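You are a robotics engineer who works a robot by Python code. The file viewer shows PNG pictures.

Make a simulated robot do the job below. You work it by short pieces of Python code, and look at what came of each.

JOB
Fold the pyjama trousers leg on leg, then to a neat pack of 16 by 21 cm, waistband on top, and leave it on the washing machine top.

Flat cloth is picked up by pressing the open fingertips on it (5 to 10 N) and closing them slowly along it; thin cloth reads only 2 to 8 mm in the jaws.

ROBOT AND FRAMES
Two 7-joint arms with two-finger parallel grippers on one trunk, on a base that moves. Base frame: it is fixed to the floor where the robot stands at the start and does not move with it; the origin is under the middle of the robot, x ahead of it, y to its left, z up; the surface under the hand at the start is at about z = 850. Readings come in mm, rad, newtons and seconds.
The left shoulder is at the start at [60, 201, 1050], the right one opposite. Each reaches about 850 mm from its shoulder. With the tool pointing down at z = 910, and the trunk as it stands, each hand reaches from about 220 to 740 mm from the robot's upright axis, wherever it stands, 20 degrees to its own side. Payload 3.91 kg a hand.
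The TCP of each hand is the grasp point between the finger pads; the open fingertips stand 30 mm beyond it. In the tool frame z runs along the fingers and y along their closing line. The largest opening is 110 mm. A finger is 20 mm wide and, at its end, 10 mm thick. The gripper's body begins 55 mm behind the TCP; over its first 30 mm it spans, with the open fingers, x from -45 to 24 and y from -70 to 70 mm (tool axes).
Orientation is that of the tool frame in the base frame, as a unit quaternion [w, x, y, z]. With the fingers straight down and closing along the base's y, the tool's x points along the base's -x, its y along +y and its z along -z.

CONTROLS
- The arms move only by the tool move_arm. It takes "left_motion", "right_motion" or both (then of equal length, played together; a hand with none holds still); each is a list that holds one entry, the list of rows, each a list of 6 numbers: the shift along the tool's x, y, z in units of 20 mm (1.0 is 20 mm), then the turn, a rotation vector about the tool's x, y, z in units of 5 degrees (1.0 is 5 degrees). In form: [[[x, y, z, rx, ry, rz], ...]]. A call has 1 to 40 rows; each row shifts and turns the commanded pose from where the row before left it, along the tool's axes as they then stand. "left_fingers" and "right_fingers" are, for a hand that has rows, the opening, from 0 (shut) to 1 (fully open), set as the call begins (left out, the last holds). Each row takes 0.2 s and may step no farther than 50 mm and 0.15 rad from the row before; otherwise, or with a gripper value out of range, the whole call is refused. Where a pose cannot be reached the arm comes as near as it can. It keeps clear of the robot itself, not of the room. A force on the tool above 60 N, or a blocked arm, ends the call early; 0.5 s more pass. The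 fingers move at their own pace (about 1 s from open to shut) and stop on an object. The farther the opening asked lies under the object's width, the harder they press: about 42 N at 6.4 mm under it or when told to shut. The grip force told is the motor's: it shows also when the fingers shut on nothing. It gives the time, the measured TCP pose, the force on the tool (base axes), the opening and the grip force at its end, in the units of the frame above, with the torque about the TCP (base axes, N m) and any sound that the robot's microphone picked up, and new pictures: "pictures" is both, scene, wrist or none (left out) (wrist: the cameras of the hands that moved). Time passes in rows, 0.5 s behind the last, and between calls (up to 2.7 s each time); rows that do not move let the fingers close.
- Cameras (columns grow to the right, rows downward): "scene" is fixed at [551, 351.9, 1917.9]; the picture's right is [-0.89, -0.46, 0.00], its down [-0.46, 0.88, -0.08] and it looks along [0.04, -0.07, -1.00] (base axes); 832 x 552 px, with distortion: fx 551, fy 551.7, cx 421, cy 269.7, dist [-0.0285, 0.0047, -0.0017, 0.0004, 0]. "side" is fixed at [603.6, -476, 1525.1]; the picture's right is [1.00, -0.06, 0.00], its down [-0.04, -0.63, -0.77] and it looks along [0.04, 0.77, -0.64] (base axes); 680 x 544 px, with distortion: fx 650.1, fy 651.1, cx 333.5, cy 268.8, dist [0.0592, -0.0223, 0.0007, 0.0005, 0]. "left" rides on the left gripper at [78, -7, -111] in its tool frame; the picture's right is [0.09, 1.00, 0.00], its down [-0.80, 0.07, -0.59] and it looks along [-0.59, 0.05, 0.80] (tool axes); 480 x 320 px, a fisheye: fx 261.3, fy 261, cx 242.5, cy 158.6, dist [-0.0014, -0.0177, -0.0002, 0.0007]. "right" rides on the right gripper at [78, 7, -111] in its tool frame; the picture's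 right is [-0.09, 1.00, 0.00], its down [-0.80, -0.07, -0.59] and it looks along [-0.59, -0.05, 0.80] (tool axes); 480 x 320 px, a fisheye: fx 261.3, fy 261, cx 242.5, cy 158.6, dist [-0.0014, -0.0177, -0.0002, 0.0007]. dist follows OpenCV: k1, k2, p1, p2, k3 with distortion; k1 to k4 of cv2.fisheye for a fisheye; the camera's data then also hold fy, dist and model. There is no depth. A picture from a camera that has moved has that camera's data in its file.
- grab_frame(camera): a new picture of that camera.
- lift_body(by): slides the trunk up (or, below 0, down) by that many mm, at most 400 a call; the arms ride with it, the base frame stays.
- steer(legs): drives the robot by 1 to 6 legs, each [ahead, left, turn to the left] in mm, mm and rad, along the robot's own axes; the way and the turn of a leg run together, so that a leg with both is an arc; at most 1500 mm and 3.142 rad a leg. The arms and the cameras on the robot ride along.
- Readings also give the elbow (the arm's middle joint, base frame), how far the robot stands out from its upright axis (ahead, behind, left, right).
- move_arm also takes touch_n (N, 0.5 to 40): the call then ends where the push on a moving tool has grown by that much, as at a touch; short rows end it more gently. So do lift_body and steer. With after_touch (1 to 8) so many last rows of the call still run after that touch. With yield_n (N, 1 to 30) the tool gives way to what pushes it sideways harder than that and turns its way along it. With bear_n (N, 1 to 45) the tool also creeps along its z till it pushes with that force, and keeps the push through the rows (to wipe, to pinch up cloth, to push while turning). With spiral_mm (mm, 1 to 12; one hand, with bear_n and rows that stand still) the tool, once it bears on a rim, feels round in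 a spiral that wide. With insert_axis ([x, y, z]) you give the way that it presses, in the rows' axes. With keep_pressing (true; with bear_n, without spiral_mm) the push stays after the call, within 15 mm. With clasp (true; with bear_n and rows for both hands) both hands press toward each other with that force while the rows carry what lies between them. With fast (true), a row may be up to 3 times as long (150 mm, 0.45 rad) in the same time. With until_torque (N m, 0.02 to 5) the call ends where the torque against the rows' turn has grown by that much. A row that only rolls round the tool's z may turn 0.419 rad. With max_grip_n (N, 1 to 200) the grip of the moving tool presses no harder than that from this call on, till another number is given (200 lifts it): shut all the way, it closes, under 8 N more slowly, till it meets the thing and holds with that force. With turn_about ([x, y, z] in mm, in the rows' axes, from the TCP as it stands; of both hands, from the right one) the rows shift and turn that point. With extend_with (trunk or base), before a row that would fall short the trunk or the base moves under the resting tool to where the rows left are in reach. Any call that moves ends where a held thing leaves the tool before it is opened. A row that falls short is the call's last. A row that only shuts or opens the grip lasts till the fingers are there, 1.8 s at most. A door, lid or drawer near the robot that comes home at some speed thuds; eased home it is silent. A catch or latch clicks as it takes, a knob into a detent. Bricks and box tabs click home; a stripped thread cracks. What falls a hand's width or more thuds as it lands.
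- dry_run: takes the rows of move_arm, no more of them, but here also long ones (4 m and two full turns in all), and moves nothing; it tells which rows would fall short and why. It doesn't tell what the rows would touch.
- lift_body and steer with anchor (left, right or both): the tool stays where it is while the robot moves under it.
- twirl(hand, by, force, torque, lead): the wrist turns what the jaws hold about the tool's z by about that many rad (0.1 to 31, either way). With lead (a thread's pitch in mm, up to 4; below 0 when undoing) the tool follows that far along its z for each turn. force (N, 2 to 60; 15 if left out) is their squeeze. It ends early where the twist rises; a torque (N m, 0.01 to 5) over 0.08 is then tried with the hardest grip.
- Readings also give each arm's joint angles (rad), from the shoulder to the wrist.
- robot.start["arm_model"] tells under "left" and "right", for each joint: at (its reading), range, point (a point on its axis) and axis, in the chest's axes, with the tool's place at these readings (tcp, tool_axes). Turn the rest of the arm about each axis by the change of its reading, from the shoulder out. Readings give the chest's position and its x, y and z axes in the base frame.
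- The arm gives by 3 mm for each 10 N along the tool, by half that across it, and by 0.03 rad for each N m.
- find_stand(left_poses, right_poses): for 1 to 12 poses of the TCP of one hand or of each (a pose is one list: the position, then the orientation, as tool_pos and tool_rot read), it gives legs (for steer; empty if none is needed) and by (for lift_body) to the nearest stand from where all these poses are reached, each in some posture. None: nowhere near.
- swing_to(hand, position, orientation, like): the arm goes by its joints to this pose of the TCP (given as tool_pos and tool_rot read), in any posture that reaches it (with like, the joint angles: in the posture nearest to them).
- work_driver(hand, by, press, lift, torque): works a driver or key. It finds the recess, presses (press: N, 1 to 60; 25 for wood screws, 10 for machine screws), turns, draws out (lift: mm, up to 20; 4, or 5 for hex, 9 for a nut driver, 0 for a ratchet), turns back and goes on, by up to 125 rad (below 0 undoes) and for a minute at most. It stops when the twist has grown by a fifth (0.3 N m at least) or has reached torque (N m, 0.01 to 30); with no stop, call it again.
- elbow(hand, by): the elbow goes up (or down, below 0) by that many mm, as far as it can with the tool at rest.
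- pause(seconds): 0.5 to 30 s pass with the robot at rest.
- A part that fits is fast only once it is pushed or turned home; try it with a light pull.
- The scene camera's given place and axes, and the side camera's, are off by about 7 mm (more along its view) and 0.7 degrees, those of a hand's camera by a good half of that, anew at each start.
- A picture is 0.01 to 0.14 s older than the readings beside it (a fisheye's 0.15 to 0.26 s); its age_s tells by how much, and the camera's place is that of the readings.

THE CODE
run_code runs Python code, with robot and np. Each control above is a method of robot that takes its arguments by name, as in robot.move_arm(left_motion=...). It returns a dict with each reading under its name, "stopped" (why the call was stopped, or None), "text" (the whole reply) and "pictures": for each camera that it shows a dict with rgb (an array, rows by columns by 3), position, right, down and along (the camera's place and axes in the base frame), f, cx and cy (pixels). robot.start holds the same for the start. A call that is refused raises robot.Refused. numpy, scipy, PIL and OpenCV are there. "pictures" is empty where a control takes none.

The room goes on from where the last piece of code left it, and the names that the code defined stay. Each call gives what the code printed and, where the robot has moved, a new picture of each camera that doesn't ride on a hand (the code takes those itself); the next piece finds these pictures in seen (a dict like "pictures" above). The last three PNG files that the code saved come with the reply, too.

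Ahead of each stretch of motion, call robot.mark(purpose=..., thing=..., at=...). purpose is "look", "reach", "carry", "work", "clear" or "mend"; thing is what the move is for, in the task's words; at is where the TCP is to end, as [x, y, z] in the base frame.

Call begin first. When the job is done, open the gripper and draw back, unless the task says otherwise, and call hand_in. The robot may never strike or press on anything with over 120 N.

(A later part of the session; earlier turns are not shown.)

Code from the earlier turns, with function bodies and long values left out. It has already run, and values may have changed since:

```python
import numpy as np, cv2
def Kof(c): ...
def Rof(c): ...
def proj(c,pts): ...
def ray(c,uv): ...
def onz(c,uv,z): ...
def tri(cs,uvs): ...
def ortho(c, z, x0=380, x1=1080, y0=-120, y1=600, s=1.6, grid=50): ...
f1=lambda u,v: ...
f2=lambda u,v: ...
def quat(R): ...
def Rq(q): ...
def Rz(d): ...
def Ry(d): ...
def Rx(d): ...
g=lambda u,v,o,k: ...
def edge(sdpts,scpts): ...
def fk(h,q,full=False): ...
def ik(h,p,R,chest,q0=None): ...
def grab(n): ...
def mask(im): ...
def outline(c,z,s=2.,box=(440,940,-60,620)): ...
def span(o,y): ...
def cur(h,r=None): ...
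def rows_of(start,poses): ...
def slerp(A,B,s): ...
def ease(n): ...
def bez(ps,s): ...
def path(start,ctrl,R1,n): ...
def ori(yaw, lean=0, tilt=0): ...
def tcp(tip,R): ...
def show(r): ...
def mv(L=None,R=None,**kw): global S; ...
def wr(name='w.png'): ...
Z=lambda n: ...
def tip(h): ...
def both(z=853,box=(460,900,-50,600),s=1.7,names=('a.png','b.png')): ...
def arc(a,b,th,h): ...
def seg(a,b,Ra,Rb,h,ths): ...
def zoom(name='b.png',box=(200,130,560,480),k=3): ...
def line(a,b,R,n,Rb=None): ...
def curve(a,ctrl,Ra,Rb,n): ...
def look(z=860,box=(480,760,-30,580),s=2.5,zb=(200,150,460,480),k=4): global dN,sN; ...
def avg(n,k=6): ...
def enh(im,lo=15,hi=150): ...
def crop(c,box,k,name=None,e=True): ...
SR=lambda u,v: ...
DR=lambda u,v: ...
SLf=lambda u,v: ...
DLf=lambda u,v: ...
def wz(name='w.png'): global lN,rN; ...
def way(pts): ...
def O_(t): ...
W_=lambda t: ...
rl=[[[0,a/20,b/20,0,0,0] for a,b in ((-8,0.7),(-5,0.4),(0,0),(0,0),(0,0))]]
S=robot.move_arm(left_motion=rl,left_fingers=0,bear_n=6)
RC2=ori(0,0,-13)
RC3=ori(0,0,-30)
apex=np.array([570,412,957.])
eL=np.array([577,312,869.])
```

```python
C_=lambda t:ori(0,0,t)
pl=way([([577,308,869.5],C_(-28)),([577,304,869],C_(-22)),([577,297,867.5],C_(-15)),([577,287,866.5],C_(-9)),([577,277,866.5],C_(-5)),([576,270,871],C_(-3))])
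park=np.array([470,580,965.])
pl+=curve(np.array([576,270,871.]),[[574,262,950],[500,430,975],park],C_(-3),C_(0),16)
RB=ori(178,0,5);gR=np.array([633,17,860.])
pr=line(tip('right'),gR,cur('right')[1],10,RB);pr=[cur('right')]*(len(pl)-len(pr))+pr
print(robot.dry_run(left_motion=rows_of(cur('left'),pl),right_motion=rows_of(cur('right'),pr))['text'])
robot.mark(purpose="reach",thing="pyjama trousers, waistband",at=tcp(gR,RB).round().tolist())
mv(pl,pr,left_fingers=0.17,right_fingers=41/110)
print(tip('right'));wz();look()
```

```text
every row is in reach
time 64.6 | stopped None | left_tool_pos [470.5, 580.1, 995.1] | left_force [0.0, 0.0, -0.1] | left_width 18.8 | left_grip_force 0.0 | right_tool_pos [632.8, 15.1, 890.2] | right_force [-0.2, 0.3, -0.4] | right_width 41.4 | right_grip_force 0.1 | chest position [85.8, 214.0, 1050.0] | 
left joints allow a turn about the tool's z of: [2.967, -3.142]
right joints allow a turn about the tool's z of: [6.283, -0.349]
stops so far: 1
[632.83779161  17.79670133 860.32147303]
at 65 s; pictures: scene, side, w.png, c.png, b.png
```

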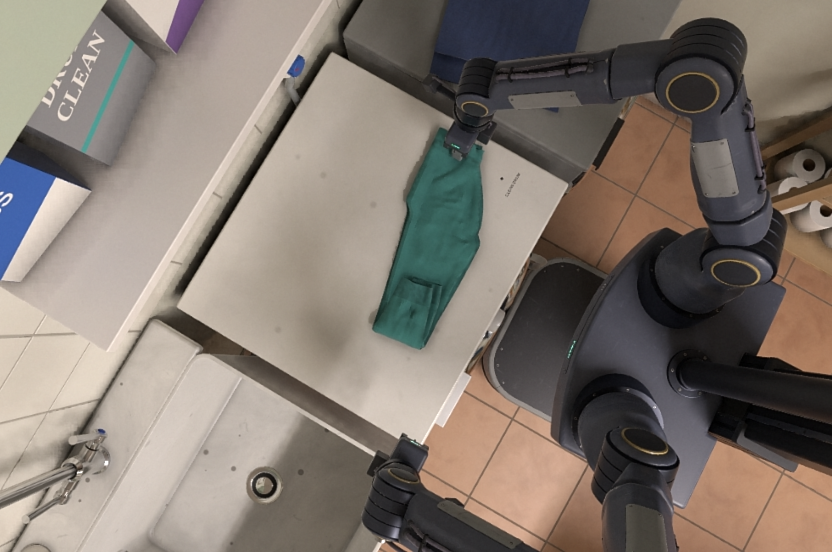

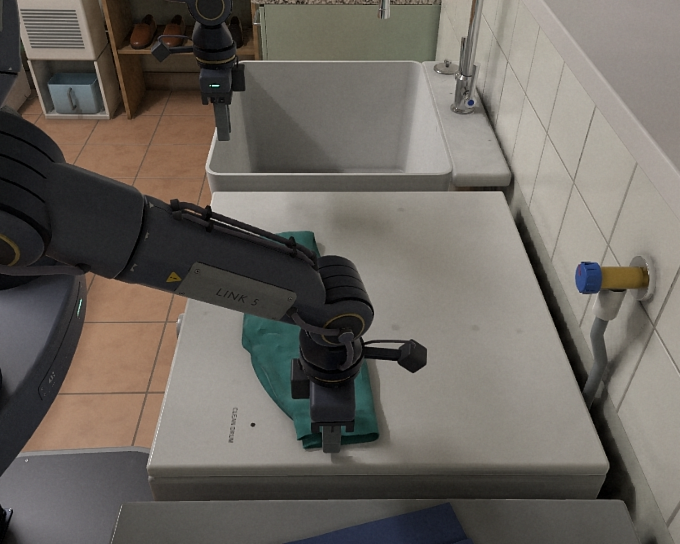

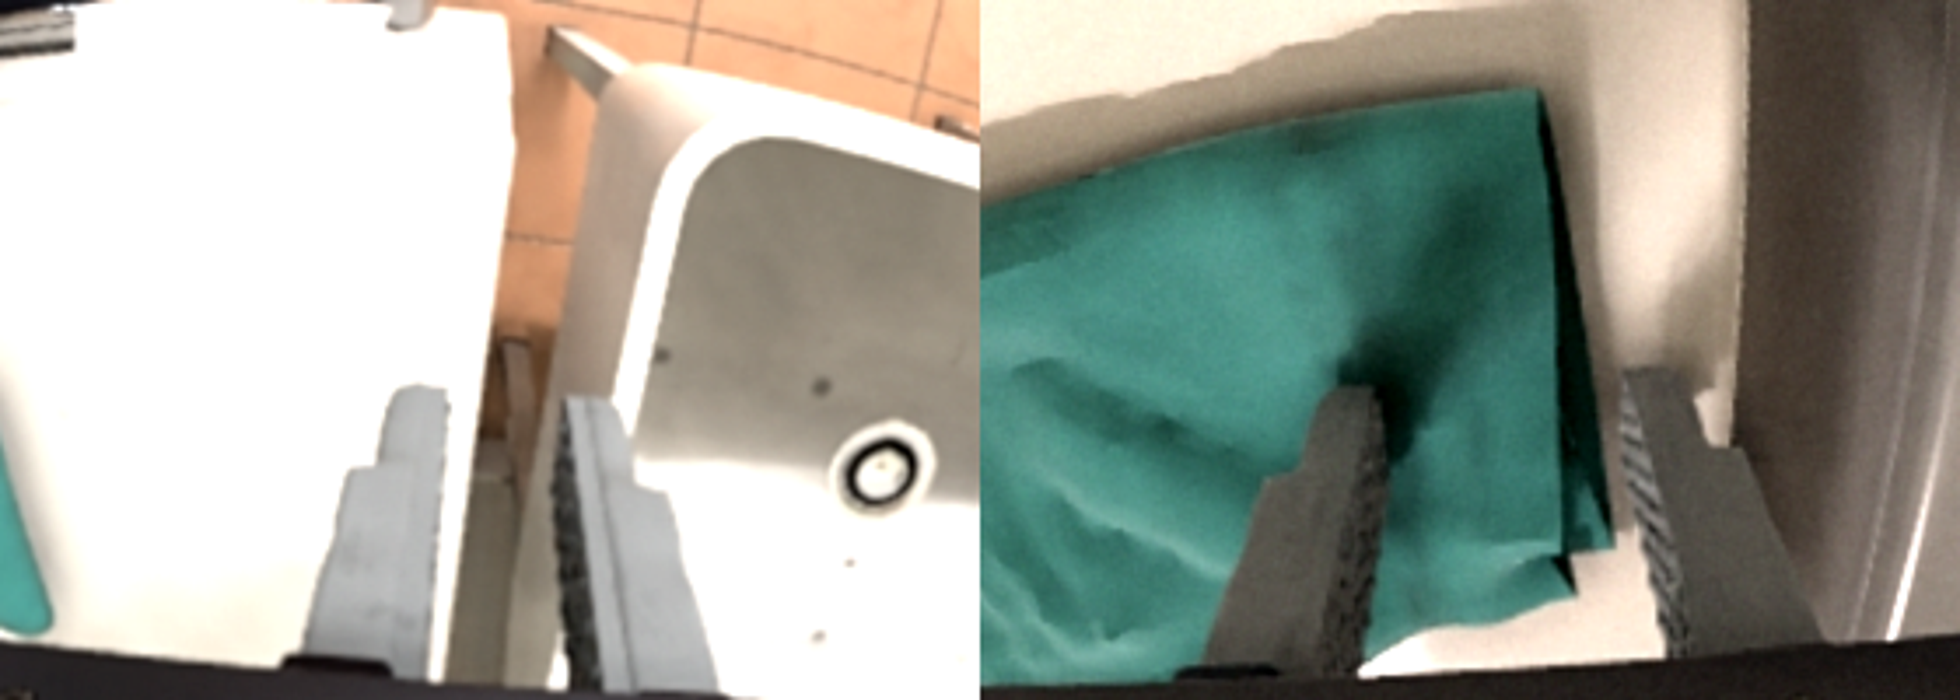

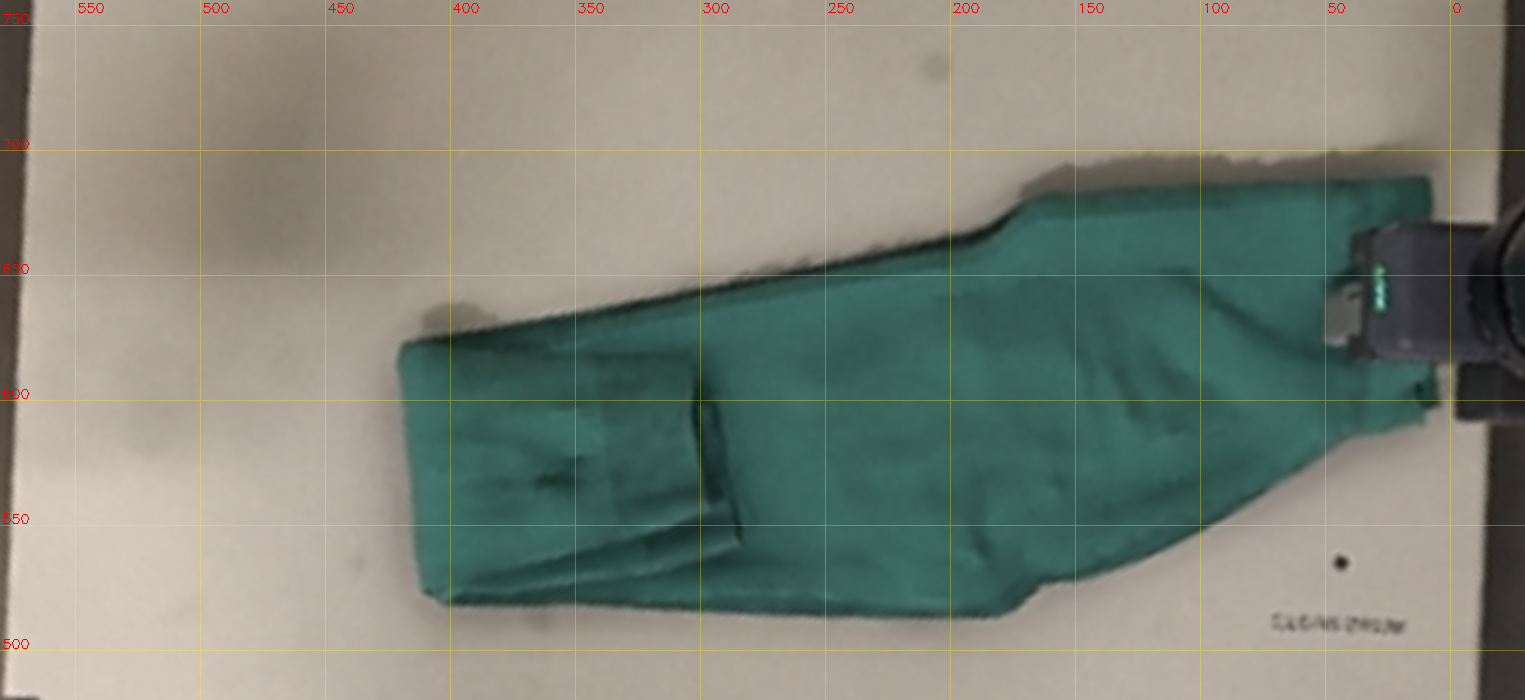

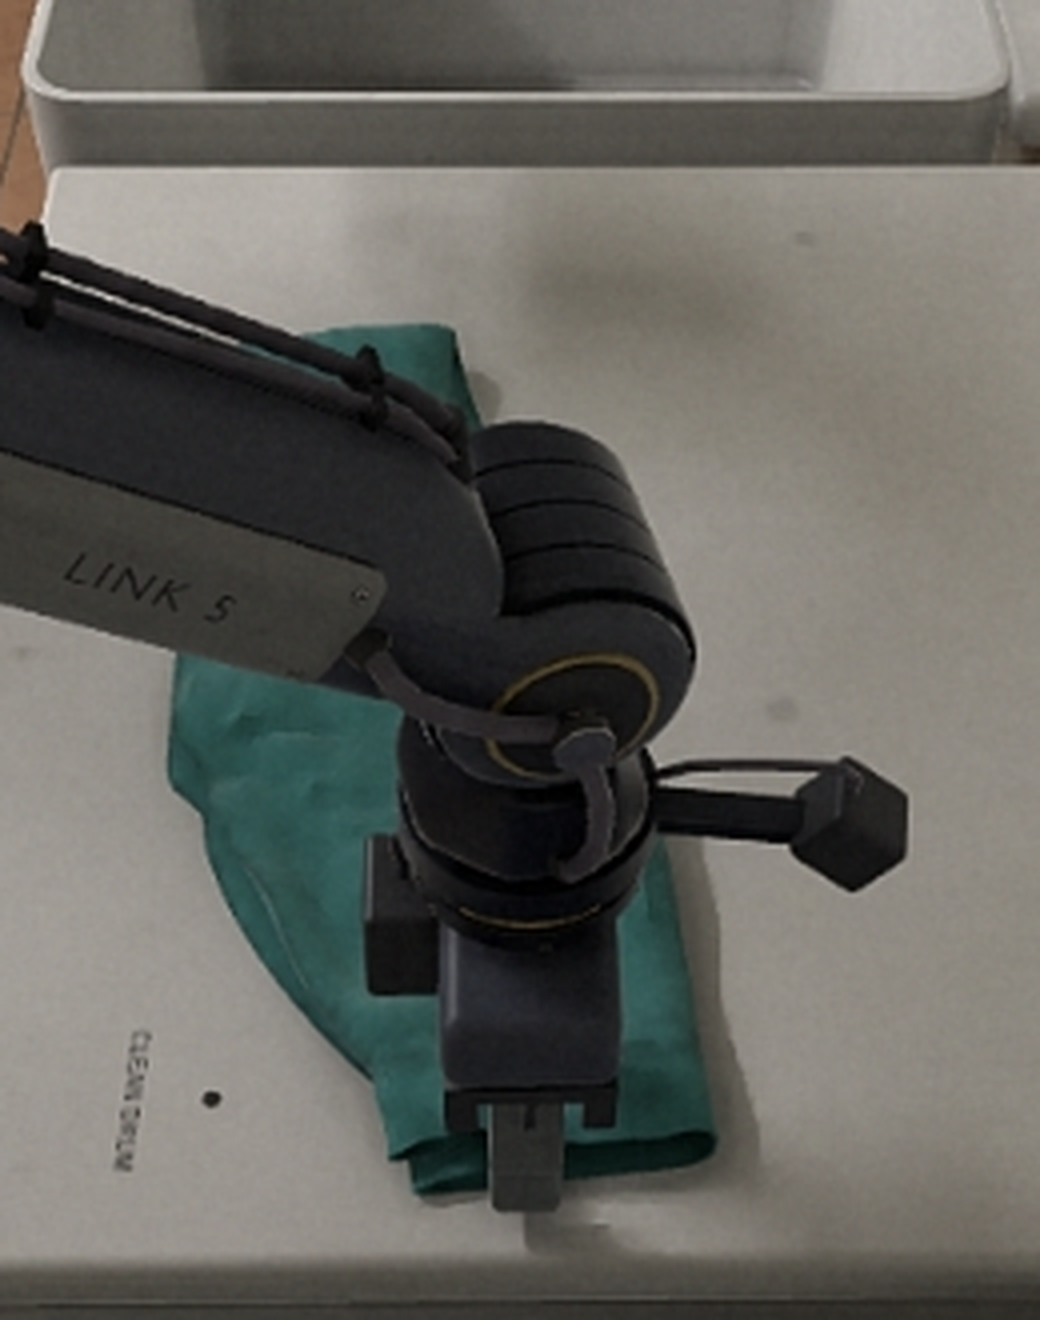

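```python
robot.mark(purpose="work",thing="pyjama trousers, pinch waistband",at=[633,32,883])
S=robot.move_arm(right_motion=[[[0,0,.15,0,0,0]]+Z(6)[0]],bear_n=6);show(S);print(tip('right'))
wz('a.png')
rr=[[[0,a/20,b/20,0,0,0] for a,b in ((-9,0.8),(-7,0.6),(0,0),(0,0),(0,0))]]
print(cur('right')[1][:,1])
S=robot.move_arm(right_motion=rr,right_fingers=0,bear_n=6);show(S)
print(tip('right'));wz();zoom(box=(230,330,430,480),k=5)
```

```text
time 66.2 | stopped None | left_tool_pos [470.4, 580.1, 995.0] | left_force [0.0, 0.0, -0.1] | left_width 18.8 | left_grip_force 0.0 | right_tool_pos [632.7, 15.7, 883.2] | right_force [-0.6, -1.2, 6.3] | right_width 41.4 | right_grip_force 0.1 | chest position [85.4, 214.0, 1050.0] | 
right joints allow a turn about the tool's z of: [6.283, -0.349]
stops so far: 1
[632.79854906  18.45553476 853.32698013]
[-0.02787125 -0.99537745 -0.09190714]
time 67.9 | stopped None | left_tool_pos [470.4, 580.6, 994.9] | left_force [-0.1, 0.1, -0.1] | left_width 18.8 | left_grip_force 0.1 | right_tool_pos [634.0, 33.2, 885.7] | right_force [-0.5, 1.1, 8.2] | right_width 4.5 | right_grip_force 42.7 | chest position [85.3, 214.5, 1050.0] | 
right joints allow a turn about the tool's z of: [6.283, -0.349]
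stops so far: 1
[634.10501096  36.01490544 855.8325381 ]
at 68 s; pictures: scene, side, a.png, w.png, b.png
```

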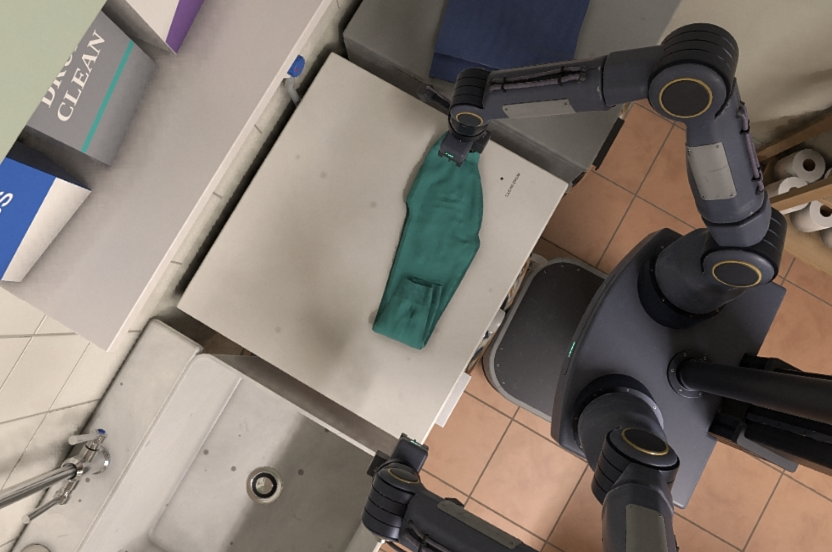

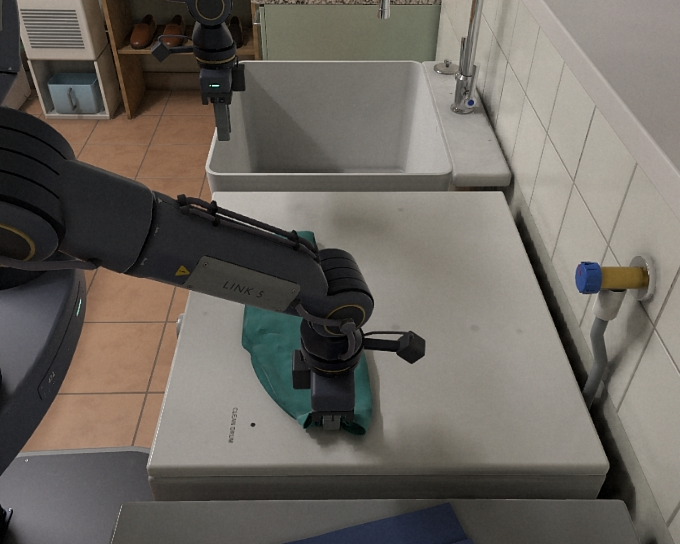

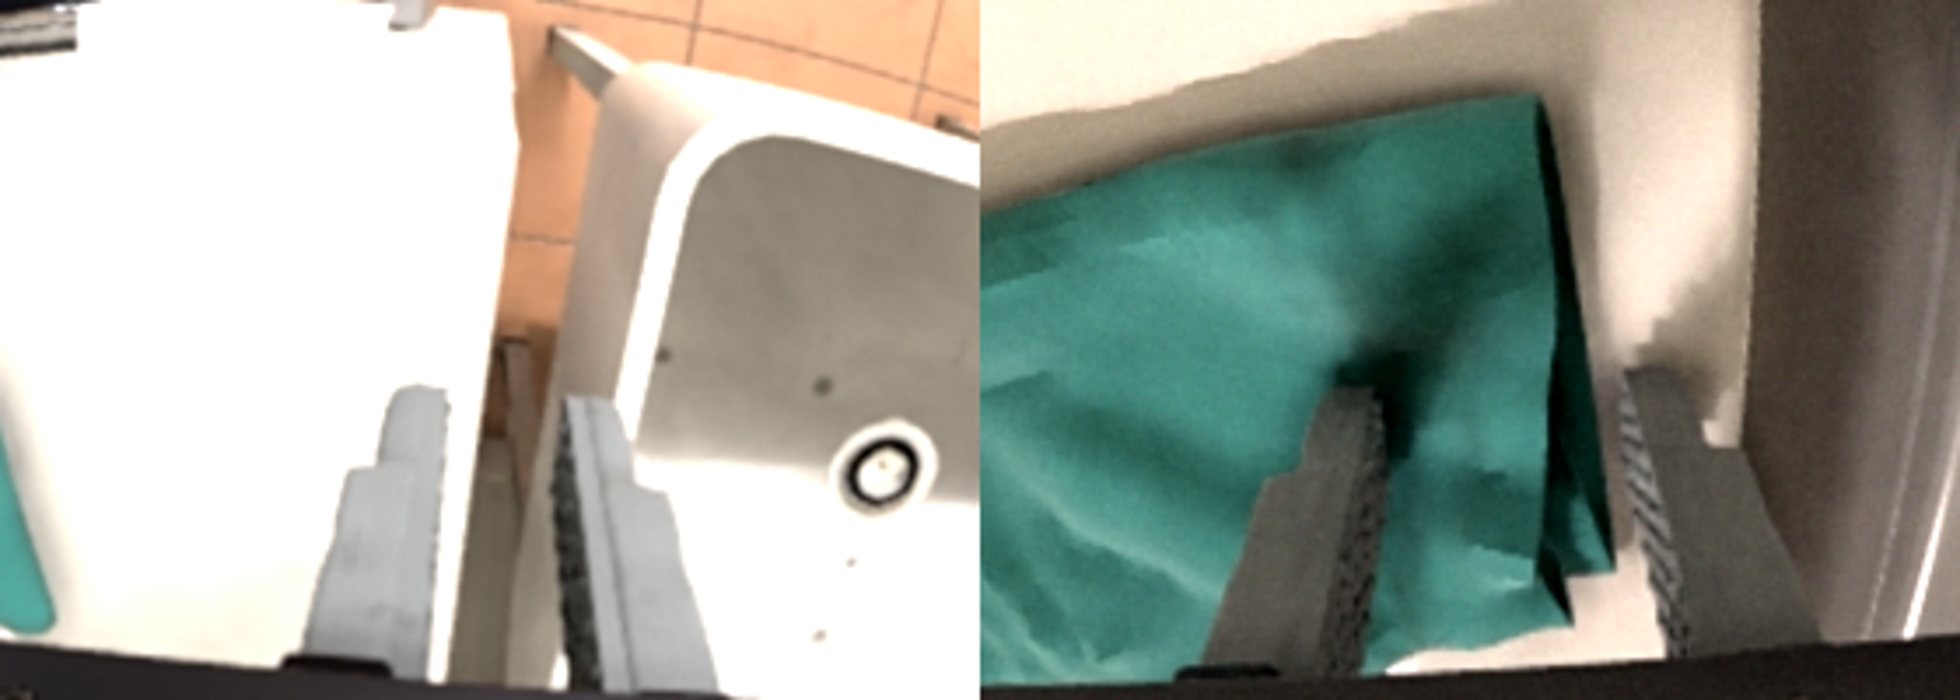

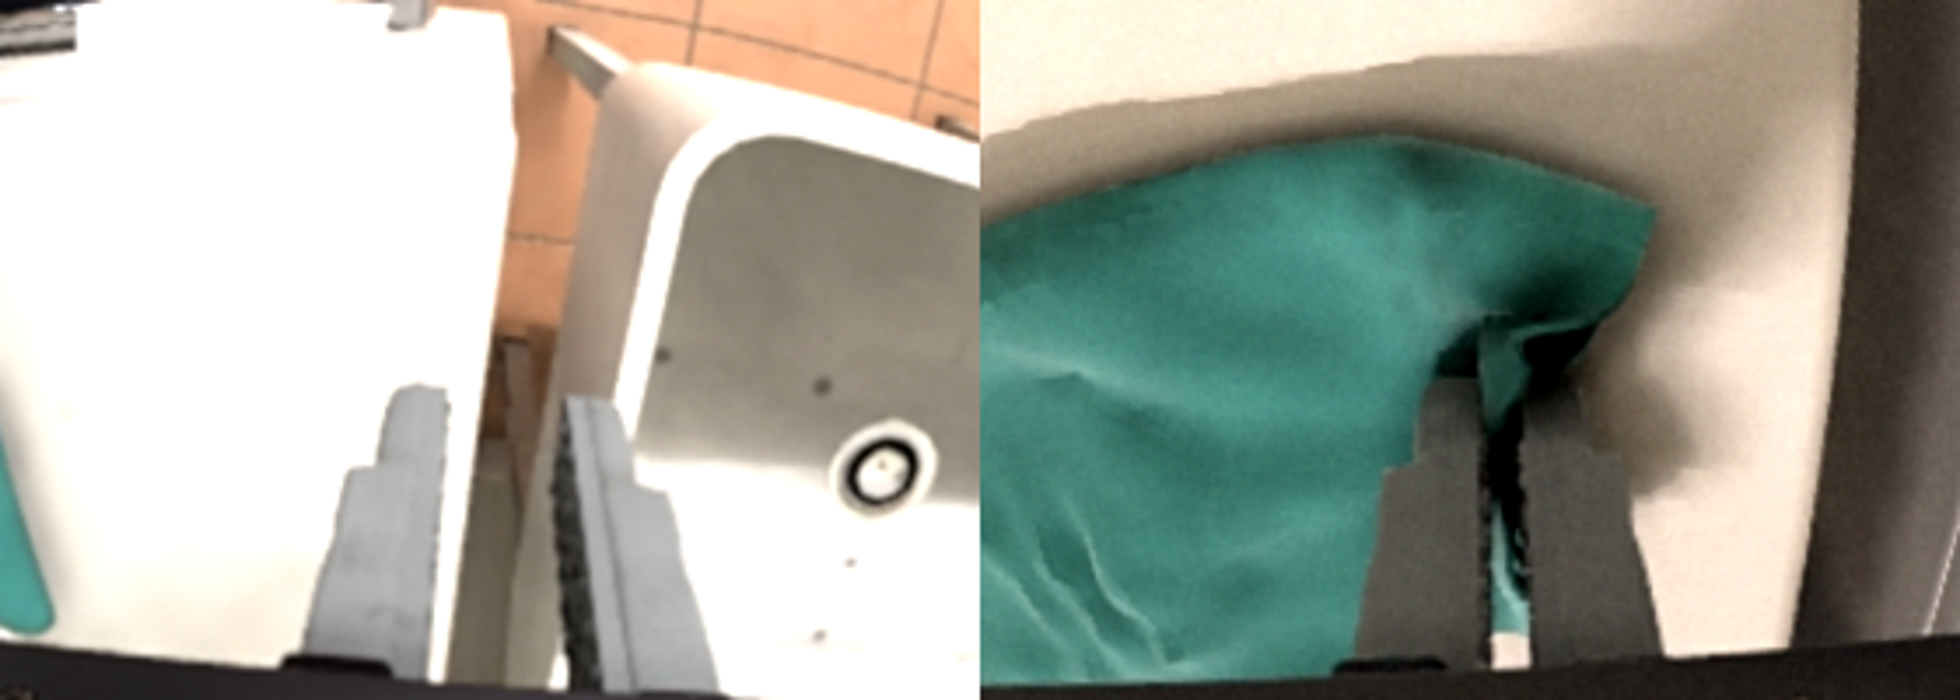

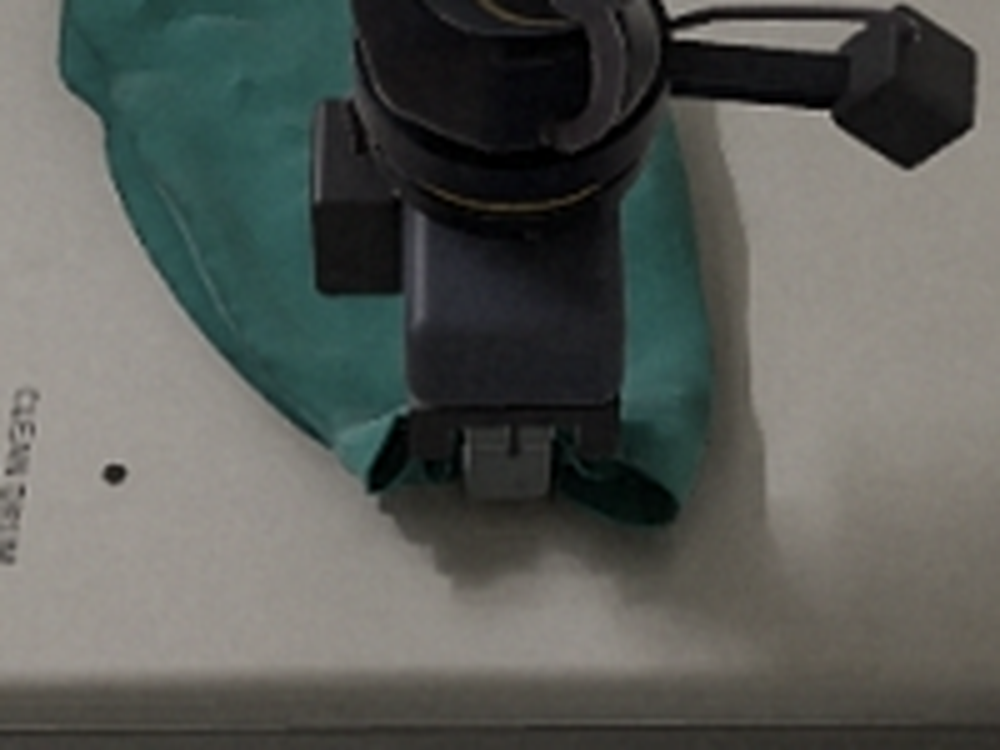

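```python
RB2=ori(180,-2,-6);RB3=ori(183,-4,-16)
apex=np.array([625,209,1021.]);eR=np.array([615,378,876.])
p1=curve(tip('right'),[[634,58,912],[629,150,1005],apex],cur('right')[1],RB2,13)
p2=line(apex,eR,RB2,12,RB3)
p3=way([([614,400,873],ori(183,-4,-6)),([613,425,872],ori(183,-4,-1)),([610,435,930],ori(183,-4,0))])
print(robot.dry_run(right_motion=rows_of(cur('right'),p1+p2+p3))['text'])
robot.mark(purpose="work",thing="pyjama trousers, fold waistband on top",at=tcp(eR,RB3).round().tolist())
mv(R=p1);print(tip('right'));wz();look()
```

```text
every row is in reach
time 71.7 | stopped None | left_tool_pos [470.5, 580.7, 994.9] | left_force [-0.1, 0.1, 0.0] | left_width 18.8 | left_grip_force 0.1 | right_tool_pos [624.3, 211.6, 1045.8] | right_force [0.1, 0.1, -0.4] | right_width 4.5 | right_grip_force 41.3 | chest position [85.8, 214.6, 1049.9] | 
right joints allow a turn about the tool's z of: [6.109, -0.524]
stops so far: 1
[ 625.13581803  208.36278154 1015.98688502]
at 72 s; pictures: scene, side, w.png, c.png, b.png
```

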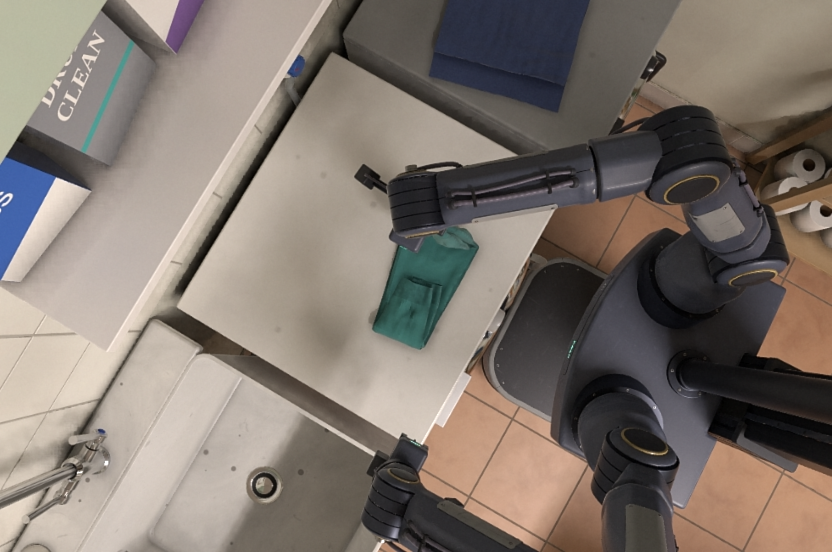

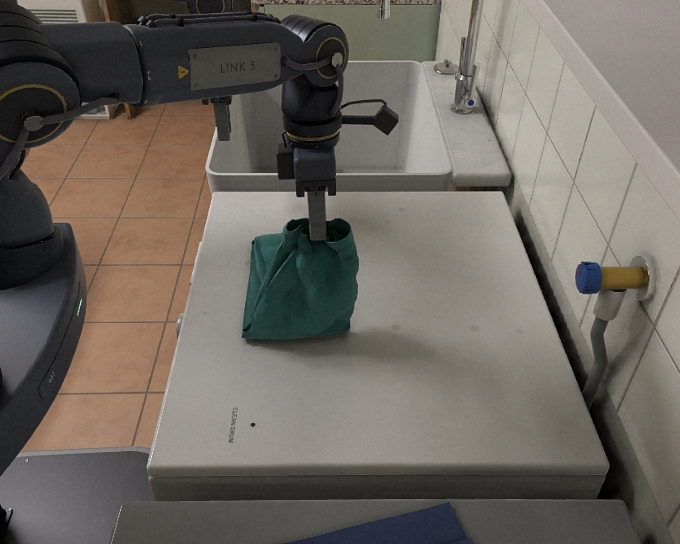

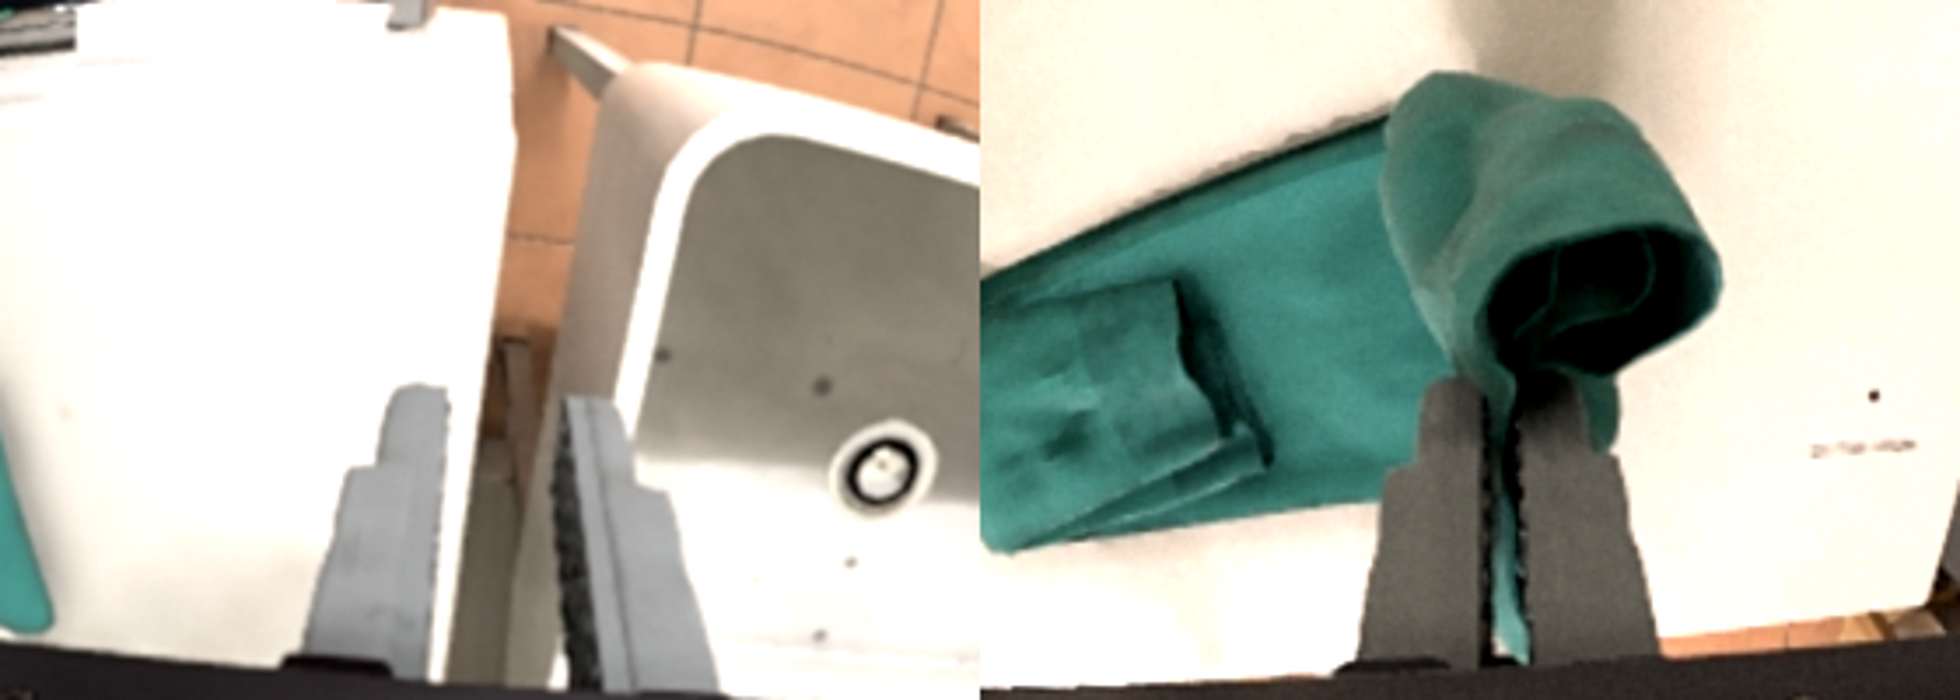

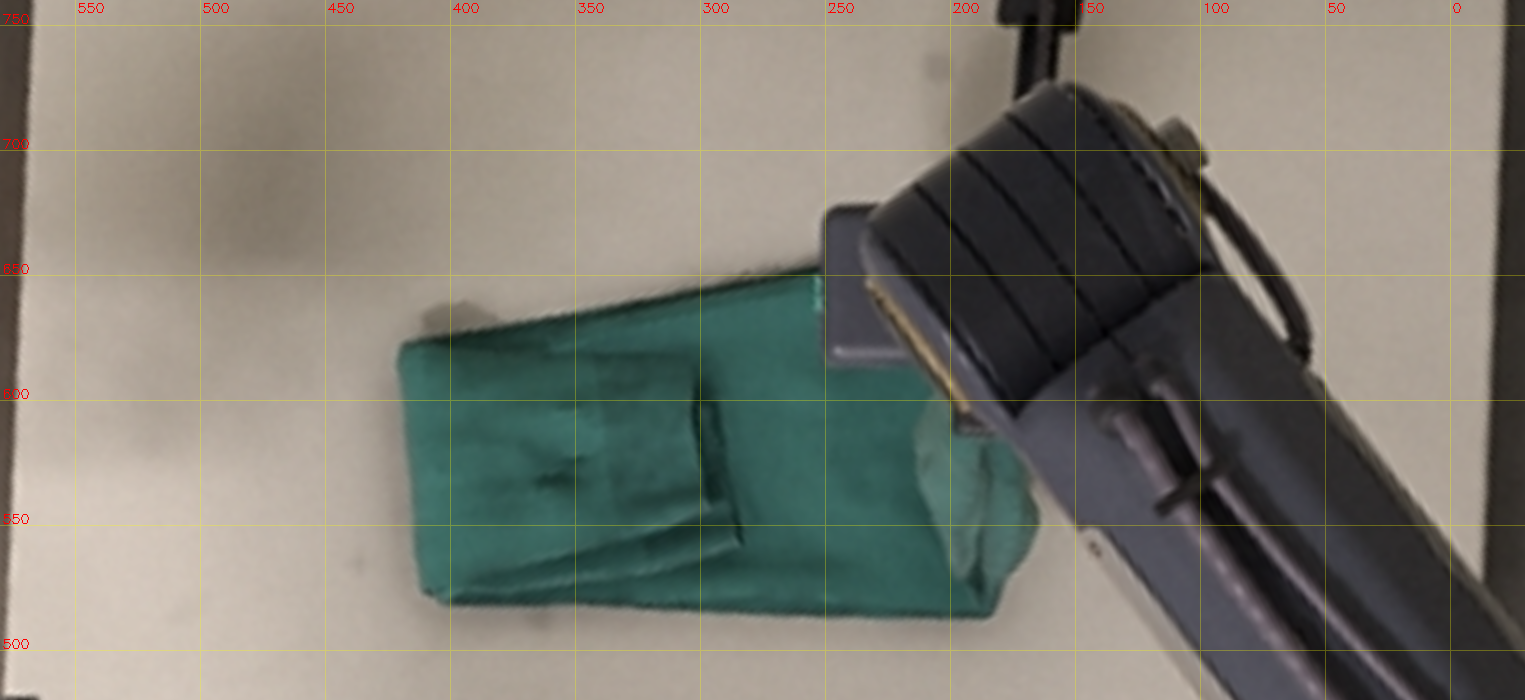

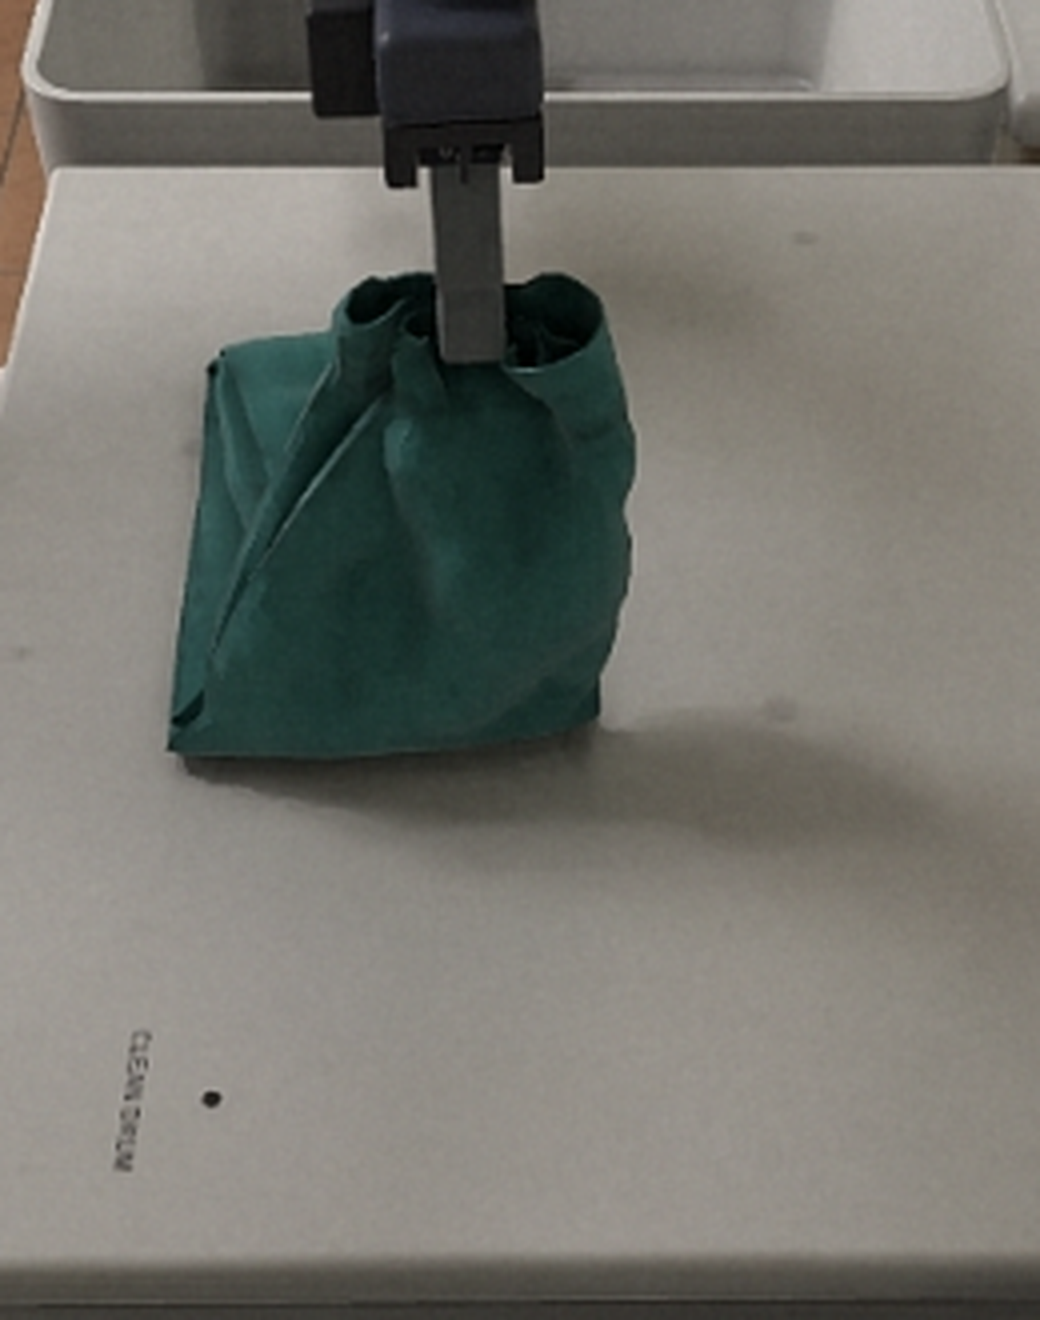

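```python
mv(R=curve(tip('right'),[[620,296,958],eR],cur('right')[1],RB3,13));print(tip('right'))
wz();look(box=(470,730,150,480),s=4,zb=(220,190,400,370),k=6)
```

```text
time 74.8 | stopped None | left_tool_pos [470.5, 580.9, 994.8] | left_force [0.0, 0.1, 0.0] | left_width 18.8 | left_grip_force 0.0 | right_tool_pos [612.4, 386.3, 904.3] | right_force [0.6, -0.6, 0.0] | right_width 4.5 | right_grip_force 42.0 | chest position [85.8, 215.4, 1050.8] | 
right joints allow a turn about the tool's z of: [5.585, -0.698]
stops so far: 1
[614.88314897 378.03624157 875.56771384]
at 76 s; pictures: scene, side, w.png, c.png, b.png
```

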